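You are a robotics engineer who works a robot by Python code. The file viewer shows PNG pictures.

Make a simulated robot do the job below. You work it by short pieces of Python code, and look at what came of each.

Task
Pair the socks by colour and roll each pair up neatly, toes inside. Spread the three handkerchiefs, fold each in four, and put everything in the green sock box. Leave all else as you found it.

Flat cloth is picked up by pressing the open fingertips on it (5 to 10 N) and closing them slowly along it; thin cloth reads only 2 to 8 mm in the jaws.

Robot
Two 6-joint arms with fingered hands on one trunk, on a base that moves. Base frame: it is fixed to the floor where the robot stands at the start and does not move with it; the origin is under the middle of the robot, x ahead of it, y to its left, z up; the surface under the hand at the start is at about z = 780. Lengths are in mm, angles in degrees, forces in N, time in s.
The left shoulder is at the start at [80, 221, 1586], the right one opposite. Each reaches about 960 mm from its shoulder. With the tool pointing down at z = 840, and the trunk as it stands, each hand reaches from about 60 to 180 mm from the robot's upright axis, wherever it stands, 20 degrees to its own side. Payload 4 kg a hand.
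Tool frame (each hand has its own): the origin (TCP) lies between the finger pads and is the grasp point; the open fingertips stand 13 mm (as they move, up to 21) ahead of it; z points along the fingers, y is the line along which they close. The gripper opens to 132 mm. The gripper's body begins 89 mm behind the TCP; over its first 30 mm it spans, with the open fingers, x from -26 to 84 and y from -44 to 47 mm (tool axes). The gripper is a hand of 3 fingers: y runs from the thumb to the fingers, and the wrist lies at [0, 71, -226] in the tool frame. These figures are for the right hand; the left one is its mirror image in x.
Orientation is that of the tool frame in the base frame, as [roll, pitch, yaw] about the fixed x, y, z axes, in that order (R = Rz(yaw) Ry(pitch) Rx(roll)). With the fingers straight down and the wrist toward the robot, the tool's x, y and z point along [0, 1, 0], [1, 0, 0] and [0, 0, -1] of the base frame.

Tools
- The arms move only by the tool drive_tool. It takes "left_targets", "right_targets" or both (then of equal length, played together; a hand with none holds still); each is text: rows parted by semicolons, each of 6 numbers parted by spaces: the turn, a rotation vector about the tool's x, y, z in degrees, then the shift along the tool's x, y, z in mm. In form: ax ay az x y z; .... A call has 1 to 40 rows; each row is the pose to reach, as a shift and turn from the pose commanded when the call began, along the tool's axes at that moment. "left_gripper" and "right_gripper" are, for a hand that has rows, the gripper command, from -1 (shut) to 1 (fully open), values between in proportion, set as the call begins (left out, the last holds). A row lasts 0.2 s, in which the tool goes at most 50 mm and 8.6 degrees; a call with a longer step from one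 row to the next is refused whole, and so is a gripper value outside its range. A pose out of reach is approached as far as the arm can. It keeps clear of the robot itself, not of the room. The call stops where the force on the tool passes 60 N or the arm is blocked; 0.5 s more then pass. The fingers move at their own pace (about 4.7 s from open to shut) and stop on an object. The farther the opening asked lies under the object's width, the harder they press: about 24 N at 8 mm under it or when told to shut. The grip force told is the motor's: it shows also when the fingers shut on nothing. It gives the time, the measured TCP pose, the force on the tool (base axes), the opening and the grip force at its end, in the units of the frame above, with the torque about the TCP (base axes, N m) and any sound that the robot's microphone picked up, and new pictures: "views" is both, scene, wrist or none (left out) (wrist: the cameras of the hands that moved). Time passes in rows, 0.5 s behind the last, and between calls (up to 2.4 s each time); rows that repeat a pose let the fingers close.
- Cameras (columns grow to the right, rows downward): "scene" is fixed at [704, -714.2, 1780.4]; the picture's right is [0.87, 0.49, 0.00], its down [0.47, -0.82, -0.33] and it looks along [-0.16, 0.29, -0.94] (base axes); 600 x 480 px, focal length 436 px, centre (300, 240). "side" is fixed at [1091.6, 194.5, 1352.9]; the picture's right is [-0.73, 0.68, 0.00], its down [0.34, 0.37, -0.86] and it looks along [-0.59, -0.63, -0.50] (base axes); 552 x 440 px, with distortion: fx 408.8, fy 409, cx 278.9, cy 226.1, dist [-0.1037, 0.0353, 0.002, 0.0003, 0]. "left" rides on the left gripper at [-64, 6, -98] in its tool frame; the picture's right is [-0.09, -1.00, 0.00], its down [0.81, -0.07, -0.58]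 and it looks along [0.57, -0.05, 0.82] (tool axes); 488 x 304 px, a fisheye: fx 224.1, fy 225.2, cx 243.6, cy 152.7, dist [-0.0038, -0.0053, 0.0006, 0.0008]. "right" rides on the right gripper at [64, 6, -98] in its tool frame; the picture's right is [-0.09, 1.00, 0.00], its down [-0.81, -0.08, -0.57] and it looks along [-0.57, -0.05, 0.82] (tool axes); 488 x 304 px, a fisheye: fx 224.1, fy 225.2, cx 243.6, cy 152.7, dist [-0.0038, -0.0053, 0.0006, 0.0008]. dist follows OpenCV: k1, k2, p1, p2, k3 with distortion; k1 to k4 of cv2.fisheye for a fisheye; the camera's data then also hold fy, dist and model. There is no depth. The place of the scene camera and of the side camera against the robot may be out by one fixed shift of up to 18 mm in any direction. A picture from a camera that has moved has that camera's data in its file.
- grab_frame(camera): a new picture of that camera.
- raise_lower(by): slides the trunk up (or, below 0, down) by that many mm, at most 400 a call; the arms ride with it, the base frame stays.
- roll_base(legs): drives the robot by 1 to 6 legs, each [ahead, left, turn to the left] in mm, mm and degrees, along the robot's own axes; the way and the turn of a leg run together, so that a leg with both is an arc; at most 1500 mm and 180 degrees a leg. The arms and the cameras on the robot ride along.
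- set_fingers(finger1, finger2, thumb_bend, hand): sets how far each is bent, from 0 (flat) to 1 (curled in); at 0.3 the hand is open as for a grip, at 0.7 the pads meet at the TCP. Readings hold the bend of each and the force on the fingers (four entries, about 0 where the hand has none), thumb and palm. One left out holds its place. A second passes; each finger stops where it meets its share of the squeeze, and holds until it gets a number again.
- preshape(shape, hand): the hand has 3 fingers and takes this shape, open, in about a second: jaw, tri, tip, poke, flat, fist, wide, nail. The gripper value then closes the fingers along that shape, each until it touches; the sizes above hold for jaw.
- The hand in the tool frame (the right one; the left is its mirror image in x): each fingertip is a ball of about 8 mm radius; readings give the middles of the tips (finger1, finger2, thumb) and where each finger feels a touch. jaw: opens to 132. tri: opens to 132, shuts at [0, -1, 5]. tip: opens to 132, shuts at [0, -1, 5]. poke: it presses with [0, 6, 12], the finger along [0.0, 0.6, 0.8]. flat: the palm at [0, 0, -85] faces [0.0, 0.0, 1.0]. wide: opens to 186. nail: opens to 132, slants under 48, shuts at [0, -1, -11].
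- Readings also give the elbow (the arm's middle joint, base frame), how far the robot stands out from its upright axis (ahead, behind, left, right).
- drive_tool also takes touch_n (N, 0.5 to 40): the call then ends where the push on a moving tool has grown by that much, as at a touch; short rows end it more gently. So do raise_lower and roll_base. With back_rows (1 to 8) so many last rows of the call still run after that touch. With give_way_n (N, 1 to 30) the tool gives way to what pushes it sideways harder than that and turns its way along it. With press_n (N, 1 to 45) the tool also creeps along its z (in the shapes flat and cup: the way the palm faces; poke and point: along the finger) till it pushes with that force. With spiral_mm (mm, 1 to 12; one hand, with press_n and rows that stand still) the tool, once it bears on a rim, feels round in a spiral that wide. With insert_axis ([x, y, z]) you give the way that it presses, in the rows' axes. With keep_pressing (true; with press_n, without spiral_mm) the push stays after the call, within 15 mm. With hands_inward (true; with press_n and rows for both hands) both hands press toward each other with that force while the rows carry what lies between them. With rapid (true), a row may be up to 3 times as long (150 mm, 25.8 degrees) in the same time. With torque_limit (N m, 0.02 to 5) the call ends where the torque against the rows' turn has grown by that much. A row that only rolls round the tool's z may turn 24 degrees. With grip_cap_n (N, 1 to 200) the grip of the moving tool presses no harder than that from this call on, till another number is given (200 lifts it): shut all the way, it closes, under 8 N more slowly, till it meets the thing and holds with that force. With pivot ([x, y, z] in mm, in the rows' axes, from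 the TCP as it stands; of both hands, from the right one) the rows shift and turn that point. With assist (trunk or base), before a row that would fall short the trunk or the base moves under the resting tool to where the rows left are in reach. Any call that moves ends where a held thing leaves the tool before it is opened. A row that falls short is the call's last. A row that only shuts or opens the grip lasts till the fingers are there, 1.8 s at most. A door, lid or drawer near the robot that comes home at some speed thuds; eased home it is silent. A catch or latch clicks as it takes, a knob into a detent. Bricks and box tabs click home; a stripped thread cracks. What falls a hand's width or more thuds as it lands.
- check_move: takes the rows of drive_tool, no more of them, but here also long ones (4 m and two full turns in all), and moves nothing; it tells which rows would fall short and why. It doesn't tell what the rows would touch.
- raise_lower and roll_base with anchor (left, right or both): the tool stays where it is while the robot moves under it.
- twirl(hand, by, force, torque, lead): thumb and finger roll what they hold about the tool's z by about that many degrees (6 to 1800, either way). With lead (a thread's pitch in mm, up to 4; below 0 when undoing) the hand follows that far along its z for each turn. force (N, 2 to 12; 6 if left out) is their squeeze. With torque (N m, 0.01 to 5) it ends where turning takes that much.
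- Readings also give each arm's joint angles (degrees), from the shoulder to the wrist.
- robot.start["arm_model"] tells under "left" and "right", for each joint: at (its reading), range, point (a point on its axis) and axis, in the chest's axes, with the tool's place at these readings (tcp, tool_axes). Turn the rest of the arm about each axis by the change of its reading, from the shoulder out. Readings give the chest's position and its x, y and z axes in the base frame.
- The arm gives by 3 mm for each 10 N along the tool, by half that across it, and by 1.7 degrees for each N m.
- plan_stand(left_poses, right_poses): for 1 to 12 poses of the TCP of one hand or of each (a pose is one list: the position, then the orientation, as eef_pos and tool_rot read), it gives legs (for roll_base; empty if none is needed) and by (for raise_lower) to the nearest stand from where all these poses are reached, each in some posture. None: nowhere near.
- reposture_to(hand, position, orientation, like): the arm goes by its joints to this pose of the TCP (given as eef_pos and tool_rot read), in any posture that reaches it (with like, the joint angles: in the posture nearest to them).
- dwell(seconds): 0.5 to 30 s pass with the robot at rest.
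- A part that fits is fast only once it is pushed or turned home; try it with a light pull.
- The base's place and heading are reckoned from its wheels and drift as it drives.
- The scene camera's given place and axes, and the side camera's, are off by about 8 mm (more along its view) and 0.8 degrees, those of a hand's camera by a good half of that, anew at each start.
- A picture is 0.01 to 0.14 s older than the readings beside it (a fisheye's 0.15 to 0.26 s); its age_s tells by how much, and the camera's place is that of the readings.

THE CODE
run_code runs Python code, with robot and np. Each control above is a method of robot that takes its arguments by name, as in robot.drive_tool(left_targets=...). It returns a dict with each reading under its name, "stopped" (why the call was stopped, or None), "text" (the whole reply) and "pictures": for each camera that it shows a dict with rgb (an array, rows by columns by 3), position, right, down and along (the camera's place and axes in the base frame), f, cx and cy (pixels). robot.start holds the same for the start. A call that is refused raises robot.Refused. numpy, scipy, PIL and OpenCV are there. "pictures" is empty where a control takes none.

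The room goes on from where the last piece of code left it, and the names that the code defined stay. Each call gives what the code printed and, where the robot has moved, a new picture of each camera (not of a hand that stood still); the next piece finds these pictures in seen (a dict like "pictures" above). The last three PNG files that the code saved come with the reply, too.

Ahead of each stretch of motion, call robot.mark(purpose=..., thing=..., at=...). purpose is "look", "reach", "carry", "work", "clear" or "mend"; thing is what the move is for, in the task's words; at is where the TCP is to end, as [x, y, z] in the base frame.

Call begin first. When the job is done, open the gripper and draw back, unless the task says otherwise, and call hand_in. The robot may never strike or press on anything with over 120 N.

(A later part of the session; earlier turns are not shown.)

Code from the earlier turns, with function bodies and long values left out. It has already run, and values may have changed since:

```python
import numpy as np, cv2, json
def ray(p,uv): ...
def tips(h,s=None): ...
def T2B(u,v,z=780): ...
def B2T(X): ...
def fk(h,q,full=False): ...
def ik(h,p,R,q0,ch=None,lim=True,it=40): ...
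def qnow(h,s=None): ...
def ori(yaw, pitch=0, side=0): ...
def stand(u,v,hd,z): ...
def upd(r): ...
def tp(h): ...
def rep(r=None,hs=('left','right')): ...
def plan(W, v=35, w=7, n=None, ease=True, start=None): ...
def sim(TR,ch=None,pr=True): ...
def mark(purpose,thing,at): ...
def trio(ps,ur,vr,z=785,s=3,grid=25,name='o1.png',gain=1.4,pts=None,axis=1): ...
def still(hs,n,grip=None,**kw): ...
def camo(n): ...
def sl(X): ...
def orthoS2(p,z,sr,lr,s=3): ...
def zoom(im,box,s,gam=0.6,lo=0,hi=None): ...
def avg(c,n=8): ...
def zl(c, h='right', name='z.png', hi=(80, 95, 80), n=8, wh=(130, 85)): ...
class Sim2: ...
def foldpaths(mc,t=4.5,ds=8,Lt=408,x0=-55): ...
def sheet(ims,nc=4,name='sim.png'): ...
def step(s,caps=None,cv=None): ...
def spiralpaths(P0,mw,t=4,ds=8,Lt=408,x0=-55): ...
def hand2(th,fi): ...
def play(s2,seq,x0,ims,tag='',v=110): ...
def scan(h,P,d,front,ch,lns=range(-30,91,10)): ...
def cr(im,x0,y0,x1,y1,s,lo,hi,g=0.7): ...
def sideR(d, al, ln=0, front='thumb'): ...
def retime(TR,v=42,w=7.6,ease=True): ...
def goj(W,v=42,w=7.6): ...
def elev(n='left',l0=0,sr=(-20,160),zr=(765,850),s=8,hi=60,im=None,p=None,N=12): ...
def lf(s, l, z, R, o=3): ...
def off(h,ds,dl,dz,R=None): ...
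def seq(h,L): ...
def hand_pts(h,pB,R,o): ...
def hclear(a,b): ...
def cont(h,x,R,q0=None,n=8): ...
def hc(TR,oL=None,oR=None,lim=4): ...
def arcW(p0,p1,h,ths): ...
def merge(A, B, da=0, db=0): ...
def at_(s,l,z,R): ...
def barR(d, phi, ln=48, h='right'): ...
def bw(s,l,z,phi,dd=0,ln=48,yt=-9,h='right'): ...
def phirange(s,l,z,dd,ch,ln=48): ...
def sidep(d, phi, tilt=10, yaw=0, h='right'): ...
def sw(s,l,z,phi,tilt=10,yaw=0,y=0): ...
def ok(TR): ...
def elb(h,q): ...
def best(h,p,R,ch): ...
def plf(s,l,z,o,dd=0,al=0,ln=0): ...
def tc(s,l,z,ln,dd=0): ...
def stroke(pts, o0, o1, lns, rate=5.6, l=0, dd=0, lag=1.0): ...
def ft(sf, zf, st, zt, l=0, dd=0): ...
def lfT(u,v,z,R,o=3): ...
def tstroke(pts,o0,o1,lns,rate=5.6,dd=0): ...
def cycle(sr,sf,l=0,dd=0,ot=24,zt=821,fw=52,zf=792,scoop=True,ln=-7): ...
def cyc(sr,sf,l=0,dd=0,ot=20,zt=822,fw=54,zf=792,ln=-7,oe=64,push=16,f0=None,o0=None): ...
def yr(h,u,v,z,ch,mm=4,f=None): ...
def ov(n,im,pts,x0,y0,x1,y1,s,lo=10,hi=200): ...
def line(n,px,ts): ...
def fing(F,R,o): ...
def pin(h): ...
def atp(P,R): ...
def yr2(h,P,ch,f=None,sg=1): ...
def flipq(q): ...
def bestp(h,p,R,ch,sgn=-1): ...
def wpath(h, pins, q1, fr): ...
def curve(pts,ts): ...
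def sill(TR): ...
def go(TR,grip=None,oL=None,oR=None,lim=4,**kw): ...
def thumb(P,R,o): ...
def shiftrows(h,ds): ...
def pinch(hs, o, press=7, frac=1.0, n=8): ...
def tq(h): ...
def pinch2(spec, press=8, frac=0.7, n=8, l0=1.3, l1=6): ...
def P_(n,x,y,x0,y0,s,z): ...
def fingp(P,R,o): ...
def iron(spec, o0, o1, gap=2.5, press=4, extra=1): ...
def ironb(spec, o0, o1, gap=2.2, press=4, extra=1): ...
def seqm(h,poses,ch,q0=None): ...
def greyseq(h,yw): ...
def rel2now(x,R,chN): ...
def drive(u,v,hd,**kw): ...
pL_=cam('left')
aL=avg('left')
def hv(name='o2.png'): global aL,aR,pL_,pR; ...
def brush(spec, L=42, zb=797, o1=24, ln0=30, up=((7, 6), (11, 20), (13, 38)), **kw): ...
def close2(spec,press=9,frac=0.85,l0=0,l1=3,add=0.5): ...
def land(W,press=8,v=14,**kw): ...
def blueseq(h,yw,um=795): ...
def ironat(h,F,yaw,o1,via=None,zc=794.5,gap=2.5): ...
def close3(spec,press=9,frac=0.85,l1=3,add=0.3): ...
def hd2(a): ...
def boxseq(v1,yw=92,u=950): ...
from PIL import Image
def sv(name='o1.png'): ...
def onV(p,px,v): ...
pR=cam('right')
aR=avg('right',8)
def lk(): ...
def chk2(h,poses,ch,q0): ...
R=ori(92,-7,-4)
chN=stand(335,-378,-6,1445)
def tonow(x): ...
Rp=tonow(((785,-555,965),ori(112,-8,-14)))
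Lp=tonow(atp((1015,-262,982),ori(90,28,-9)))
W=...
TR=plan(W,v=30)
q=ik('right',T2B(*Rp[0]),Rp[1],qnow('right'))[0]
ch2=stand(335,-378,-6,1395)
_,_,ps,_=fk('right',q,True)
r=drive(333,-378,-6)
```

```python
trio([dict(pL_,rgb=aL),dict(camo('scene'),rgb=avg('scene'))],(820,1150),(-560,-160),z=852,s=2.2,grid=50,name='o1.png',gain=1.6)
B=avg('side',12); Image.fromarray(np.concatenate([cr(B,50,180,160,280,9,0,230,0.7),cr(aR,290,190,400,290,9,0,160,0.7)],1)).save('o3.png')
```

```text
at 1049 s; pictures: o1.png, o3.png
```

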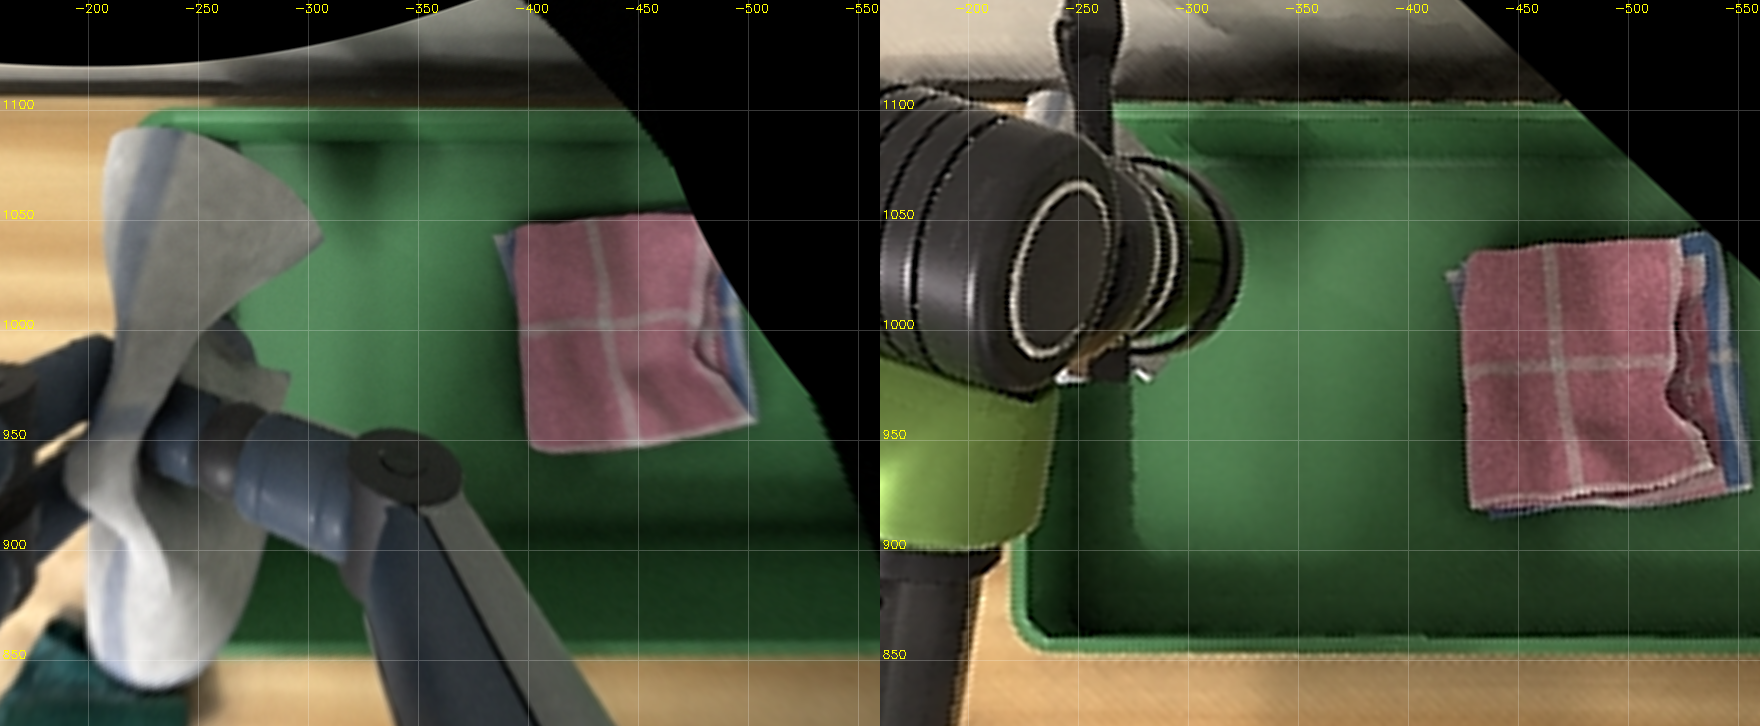

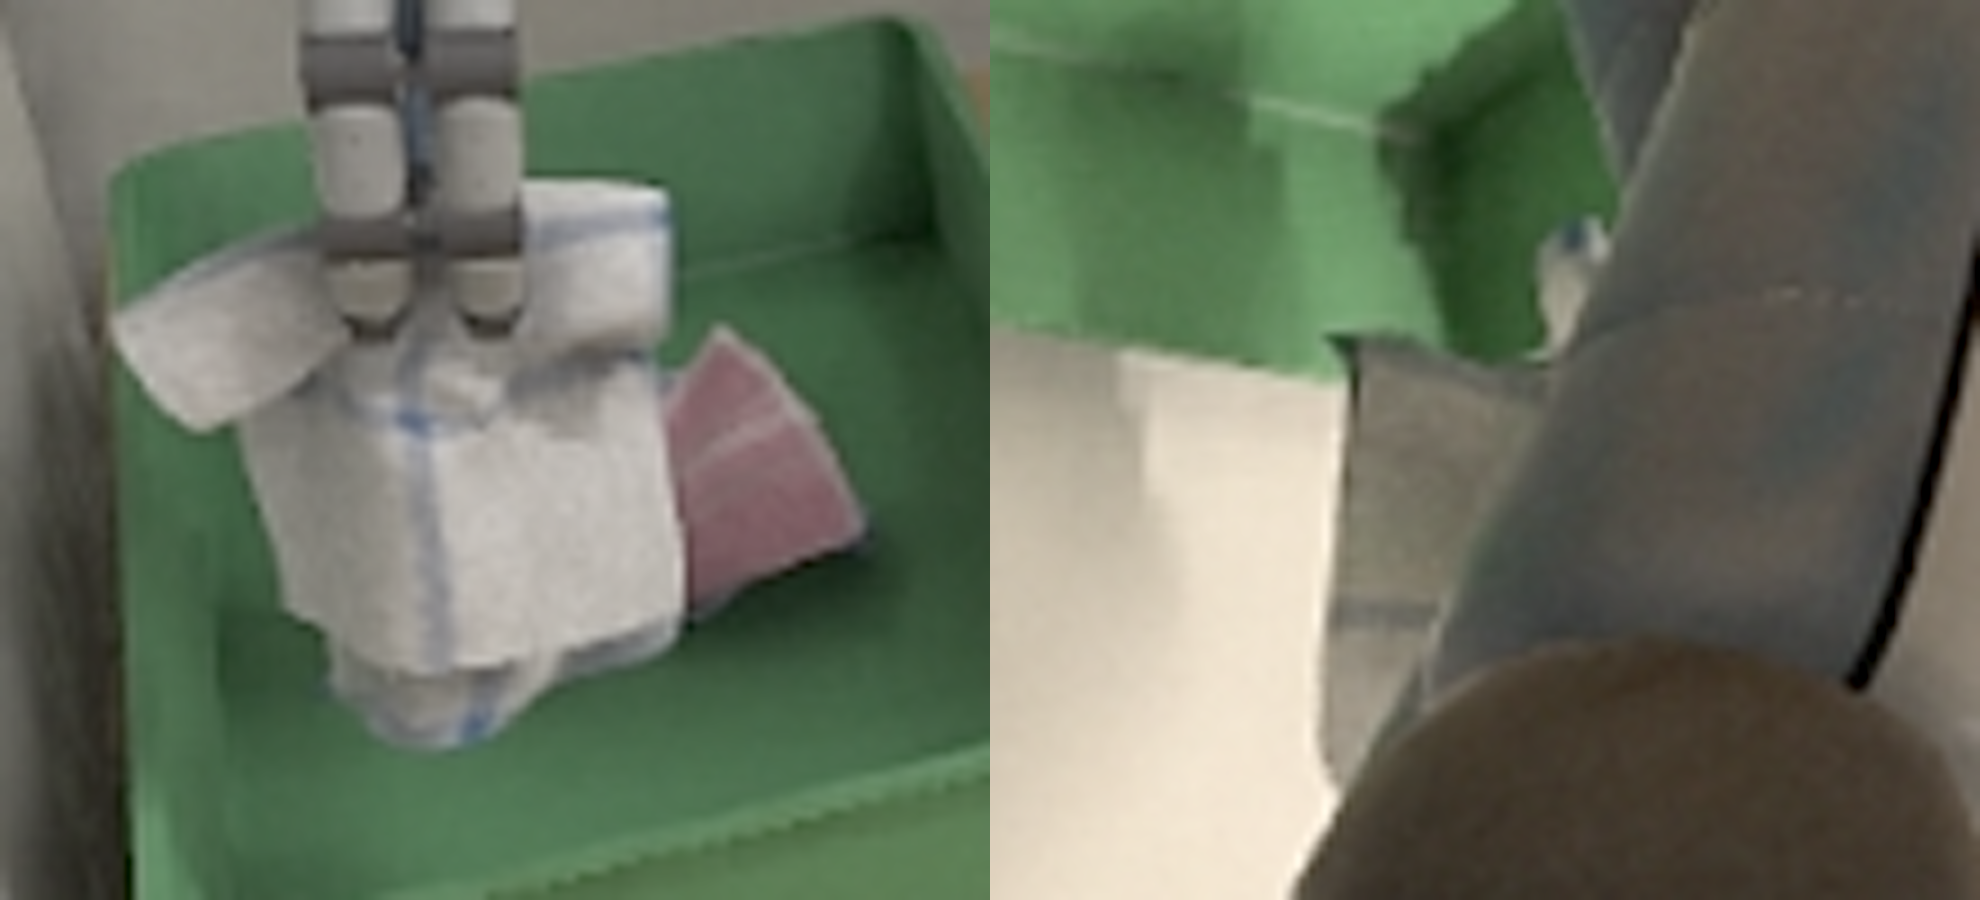

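```python
mark('carry','grey handkerchief into the sock box',(1012,-345,812))
r=upd(robot.raise_lower(by=-52)); rep(r)
W={'left':[atp((1012,-252,905),ori(90,28,-7)),atp((1012,-258,884),ori(90,30,-6)),atp((1012,-298,866),ori(90,30,-6)),atp((1012,-340,849),ori(90,30,-6))]}
r=go(plan(W,v=13)); rep(r,['left'])
def lkL(z=787):
    hv(); B=avg('side',8)
    trio([dict(pL_,rgb=aL),dict(camo('scene'),rgb=avg('scene'))],(920,1110),(-430,-220),z=z,s=4.2,grid=25,name='o3.png',gain=1.6)
    Image.fromarray(np.concatenate([cr(B,55,190,155,290,9,0,230,0.7),cr(aL,130,0,380,225,4,0,190,0.7)],1)).save('o2.png')
lkL()
```

```text
left T [1013.5 -264.2  932.3] yaw 90 z [ 0.15  0.47 -0.87] F [-1.9  0.4  0.1] open 0.0 grip 24.3 tips [[-12.0, 2.8, 5.0], [11.9, 3.3, 6.9], [-0.2, -10.5, 3.0]] ff [0.0, 0.0, 0.0, 0.1, 0.0, 0.1] q [ -9.  31.  78.  10. -99. 102.]
right T [ 782.4 -554.3  912.8] yaw 112 z [ 0.27 -0.04 -0.96] F [0.  1.3 0.3] open 100.0 grip 0.0 tips [[11.7, 57.2, 4.7], [-12.5, 58.1, 5.9], [-0.3, -57.9, 4.7]] ff [0.1, 0.1, 0.1, 0.0, 0.0, 0.0] q [-28.  -6. 120. -48. -96. -99.]
t 1050.1 chest [ 334. -377. 1394.] [209.8, -451.9, -22.8]
hand gap [226, 230, 233, 232, 231, 226, 220, 212, 206, 200, 195, 190, 188] lowest 835
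sim left 13 rows, err 0.2 margins [ 91.  87.  51. 154.  17.  63.] end [-16.  37.  53.   8. -82. 109.]
arm clearance 194
  > left joints allow a turn about the tool's z of: [40.0, -60.0]
left T [1011.7 -342.7  852.2] yaw 90 z [ 0.11  0.5  -0.86] F [-1.6  1.  -0.1] open 0.0 grip 23.8 tips [[-12.0, 2.8, 5.0], [11.9, 3.3, 6.9], [-0.2, -10.5, 3.0]] ff [0.0, 0.1, 0.1, 0.0, 0.0, 0.1] q [-16.  36.  55.   8. -83. 109.]
t 1053.4 chest [ 334. -377. 1394.] [209.8, -451.9, -22.8]
at 1053 s; pictures: scene, right, left, side, o3.png, o2.png
```

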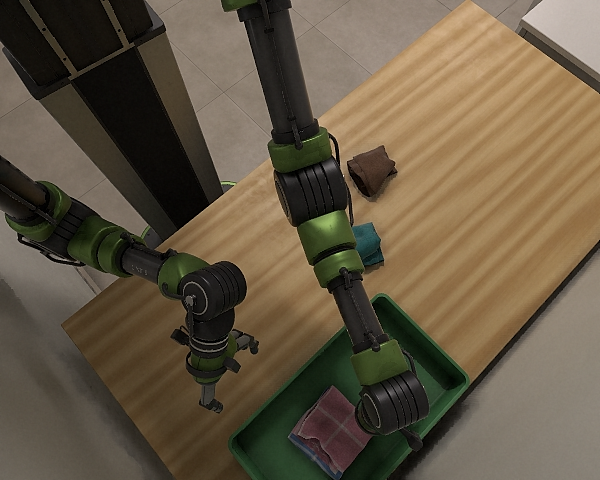

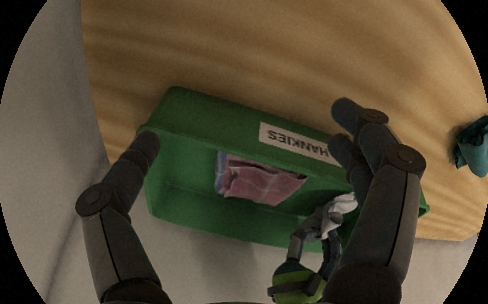

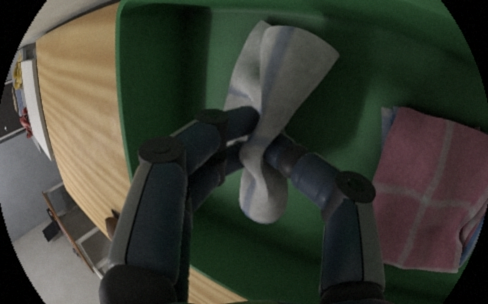

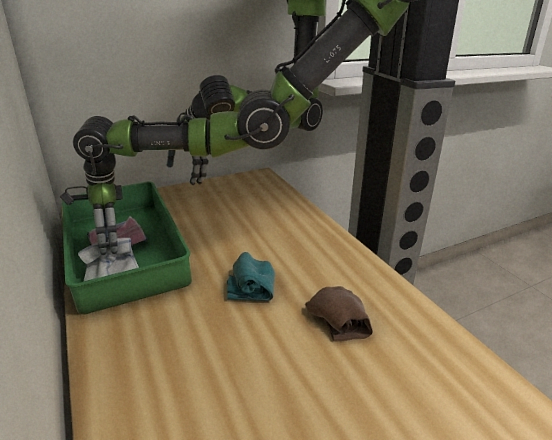

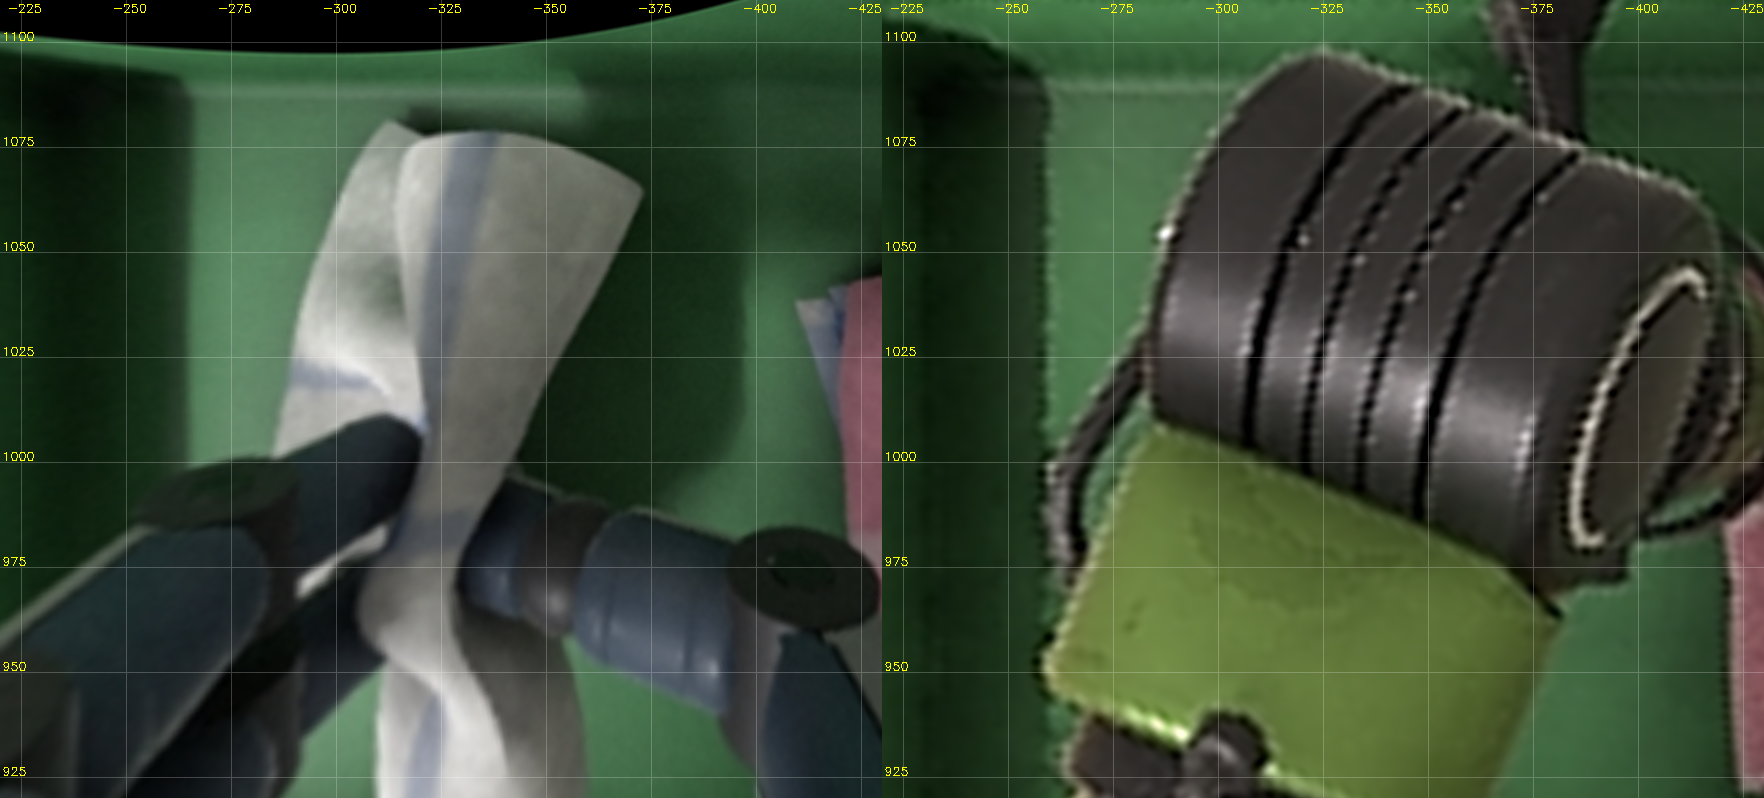

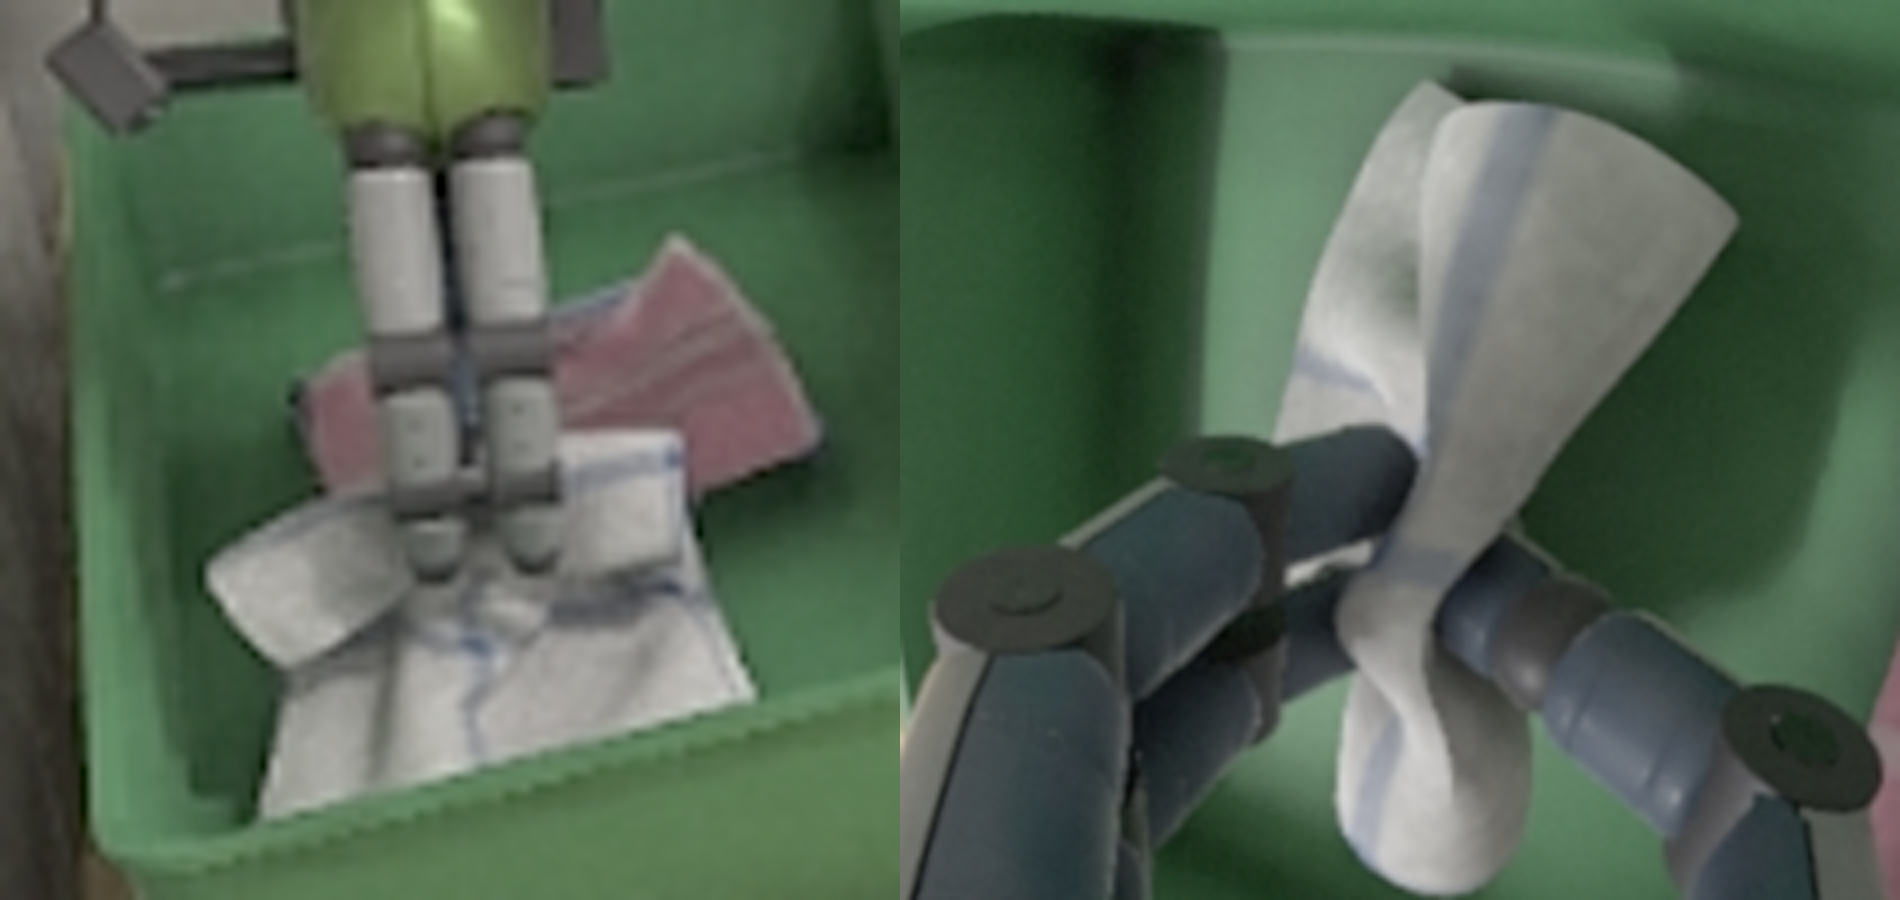

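```python
aR=avg('right',24); aL=avg('left',12)
Image.fromarray(np.concatenate([cr(aR,280,170,380,260,10,0,130,0.6),cr(aL,200,0,380,225,4,0,120,0.5)],1)).save('o1.png')
```

```text
at 1053 s; pictures: o1.png
```

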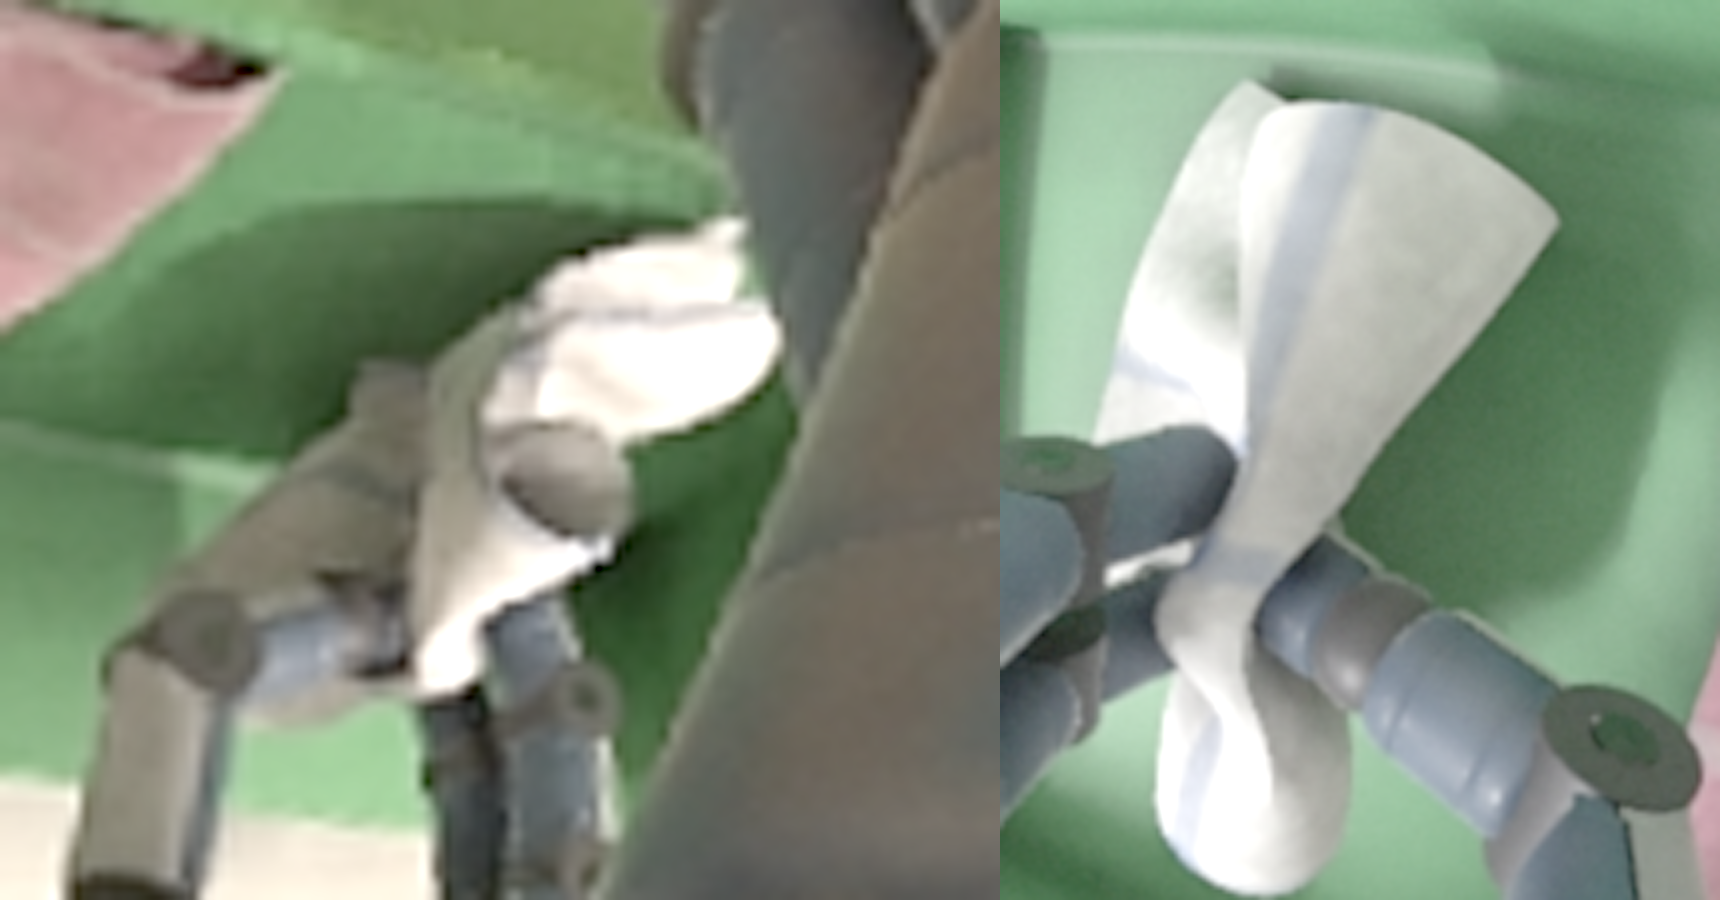

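```python
def onZ(p,px,z):
    o=B2T(p['position']); d=B2T(ray(p,px)); return (o+d*(z-o[2])/d[2]).round(1)
for nm,(x,y) in dict(farbit=(360,365),farbit2=(425,365),lowend=(745,222),lowbend=(540,285),upend=(780,330),under=(160,590),boxedge=(180,452)).items():
    print(nm,[onZ(pR,(280+x/10-.45,170+y/10-.45),z) for z in (785,795,810)])
trio([dict(pR,rgb=aR)],(920,1110),(-430,-220),z=786,s=4.2,grid=25,name='o1.png',gain=2.2)
```

```text
farbit [array([1030.9, -348.8,  785. ]), array([1014.7, -359.7,  795. ]), array([ 990.3, -376.1,  810. ])]
farbit2 [array([1025.7, -336.6,  785. ]), array([1009.7, -348.1,  795. ]), array([ 985.7, -365.4,  810. ])]
lowend [array([ 956.1, -310.8,  785. ]), array([ 943.5, -323.5,  795. ]), array([ 924.6, -342.7,  810. ])]
lowbend [array([ 989.9, -334. ,  785. ]), array([ 975.7, -345.6,  795. ]), array([ 954.3, -363.1,  810. ])]
upend [array([ 986.2, -275.5,  785. ]), array([ 972.1, -290. ,  795. ]), array([ 951. , -311.7,  810. ])]
under [array([1153. , -328.5,  785. ]), array([1130.8, -340.4,  795. ]), array([1097.5, -358.3,  810. ])]
boxedge [array([1081. , -362.4,  785. ]), array([1062.3, -372.7,  795. ]), array([1034.3, -388. ,  810. ])]
at 1053 s; pictures: o1.png
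```

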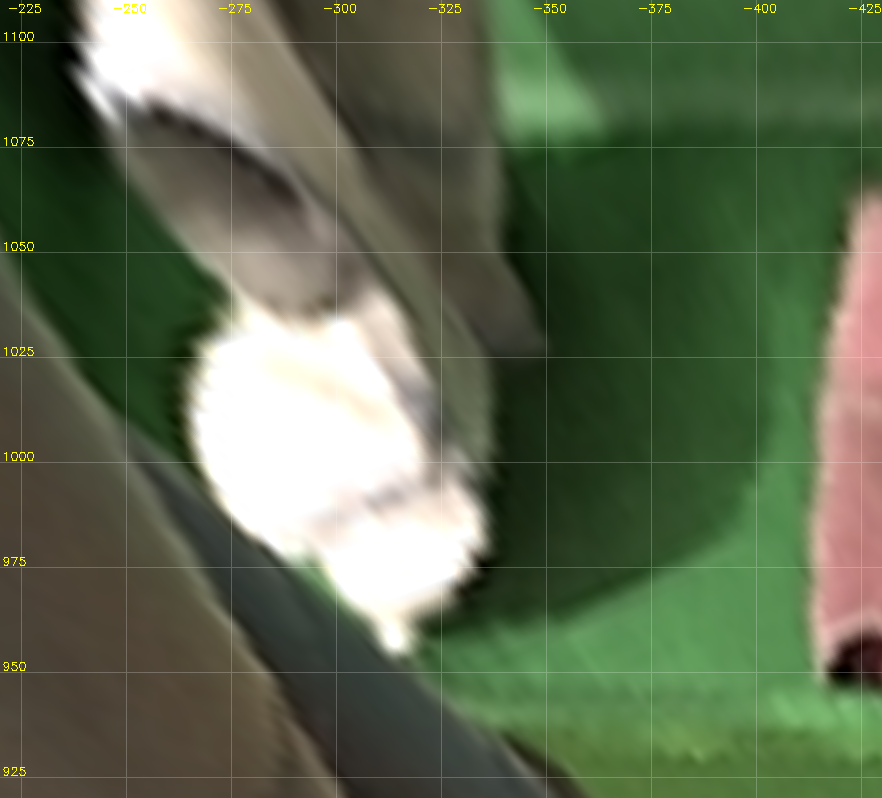

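```python
mark('mend','lay the grey handkerchief without the tucked corner',(1010,-330,830))
W={'left':[atp((1011,-348,880),ori(90,22,-6)),atp((1010,-372,902),ori(90,10,-5)),atp((1010,-385,893),ori(90,2,-4))]}
r=go(plan(W,v=13)); rep(r,['left']); lkL()
aR=avg('right',12); Image.fromarray(cr(aR,260,160,380,270,8,0,170,0.6)).save('o1.png')
```

```text
hand gap [189, 191, 194, 197, 201, 203, 207, 212, 216] lowest 840
sim left 9 rows, err 0.1 margins [ 91.  87.  53. 129.  26.  64.] end [-10.  33.  67.  35. -86. 106.]
arm clearance 196
  > left joints allow a turn about the tool's z of: [90.0, -60.0]
left T [1009.9 -384.7  898.1] yaw 90 z [ 0.06  0.04 -1.  ] F [-0.5  1.7 -0.8] open 0.0 grip 23.8 tips [[-12.0, 2.8, 5.0], [11.9, 3.3, 6.9], [-0.2, -10.5, 3.0]] ff [0.1, 0.0, 0.0, 0.0, 0.1, 0.0] q [-10.  33.  68.  35. -86. 107.]
t 1055.6 chest [ 334. -377. 1394.] [209.8, -451.9, -22.8]
at 1056 s; pictures: scene, left, side, o3.png, o2.png, o1.png
```

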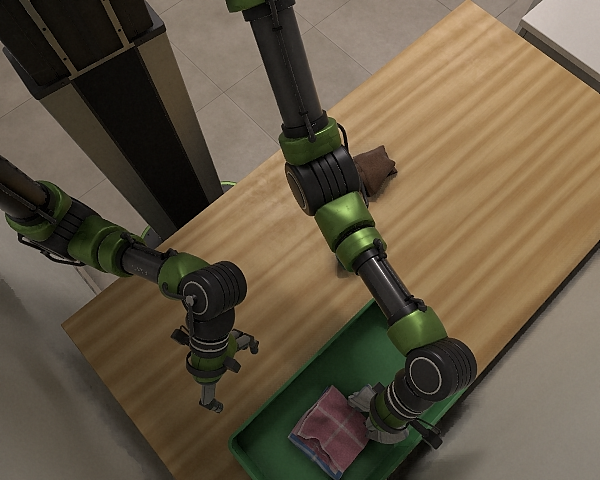

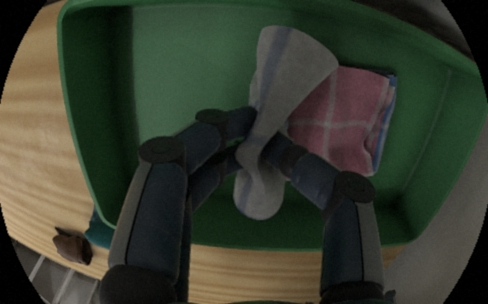

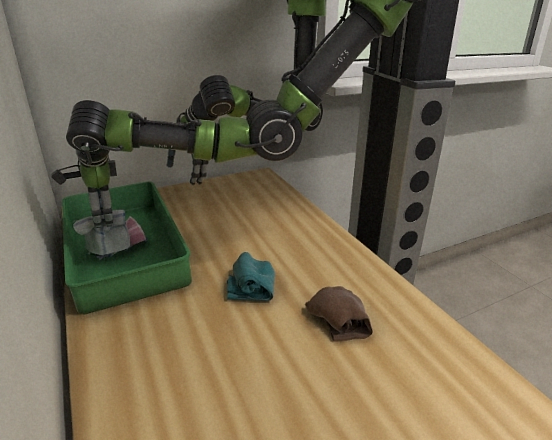

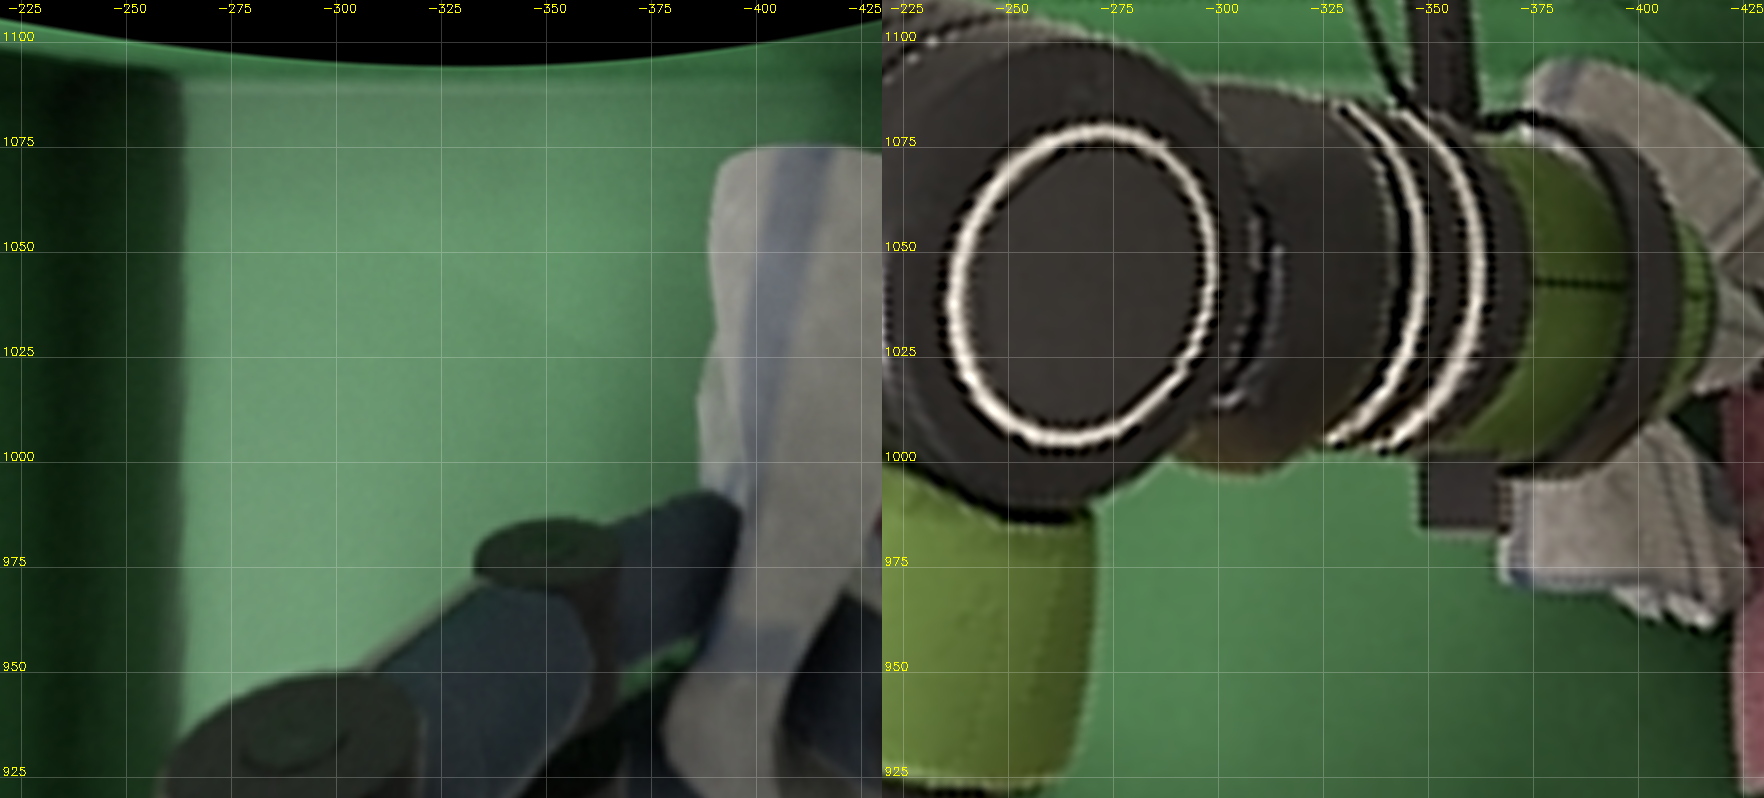

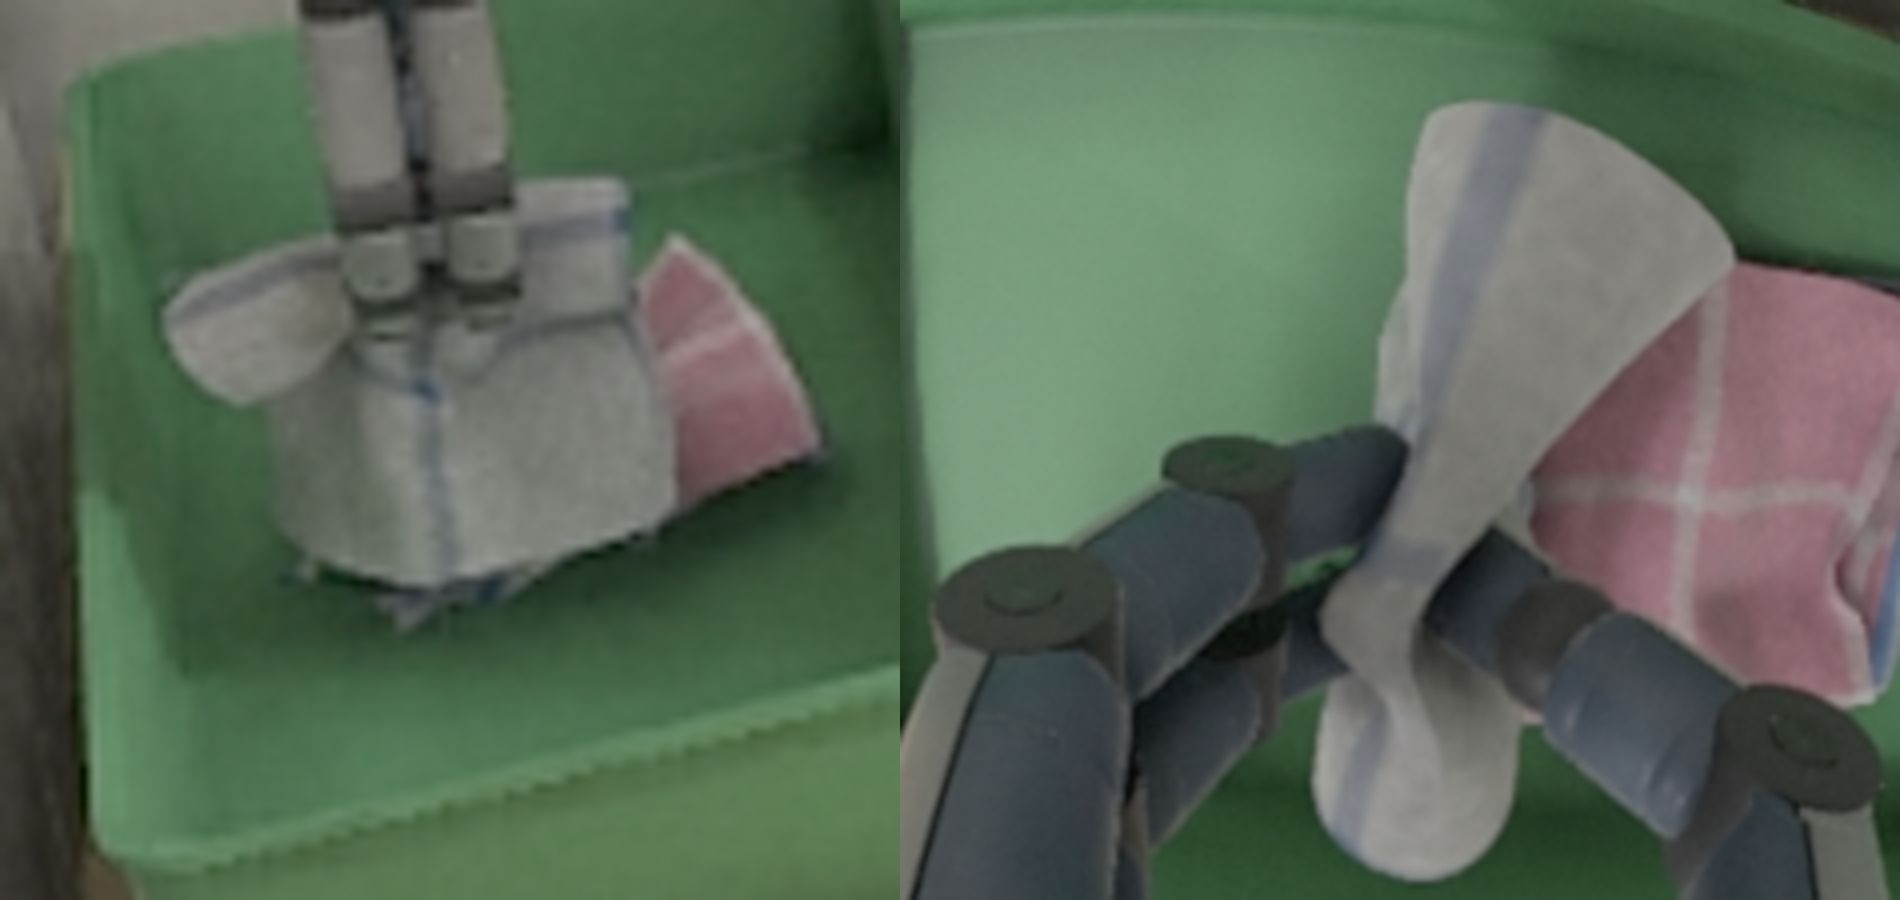

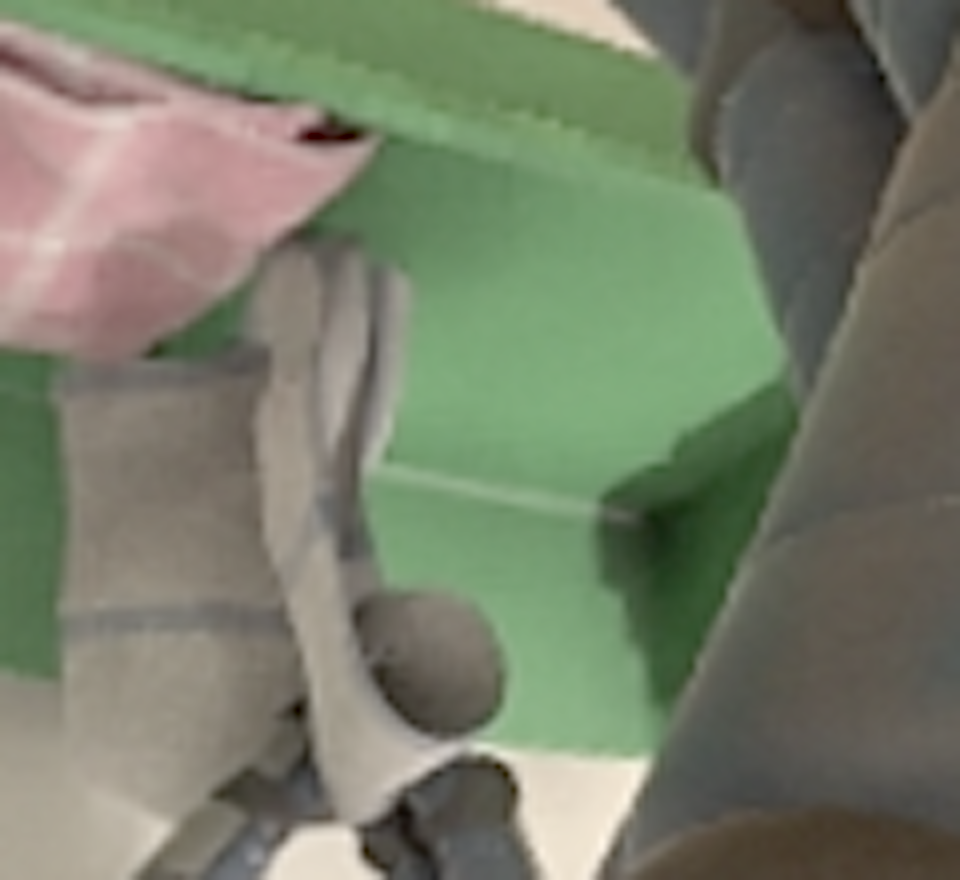

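```python
W={'left':[atp((1008,-374,879),ori(90,-2,-4)),atp((1005,-345,862),ori(90,-5,-4)),atp((1003,-322,840),ori(90,-7,-4))]}
r=go(plan(W,v=11)); rep(r,['left']); lkL()
aR=avg('right',12); Image.fromarray(cr(aR,260,160,380,270,8,0,170,0.6)).save('o1.png')
```

```text
hand gap [219, 223, 224, 226, 229, 232, 235, 238, 241, 242] lowest 828
sim left 10 rows, err 0.3 margins [ 98.  91.  62. 118.  30.  66.] end [ -0.  29.  64.  46. -84.  94.]
arm clearance 238
  > left joints allow a turn about the tool's z of: [270.0, -70.0]
left T [1002.5 -321.   844.1] yaw 90 z [ 0.07 -0.12 -0.99] F [-0.5  1.7 -0.9] open 0.0 grip 24.7 tips [[-12.0, 2.8, 5.0], [11.9, 3.3, 6.9], [-0.2, -10.5, 3.0]] ff [0.0, 0.0, 0.1, 0.1, 0.1, 0.0] q [  0.  28.  65.  46. -85.  93.]
t 1058.1 chest [ 334. -377. 1394.] [209.8, -451.9, -22.8]
at 1058 s; pictures: scene, left, side, o3.png, o2.png, o1.png
```

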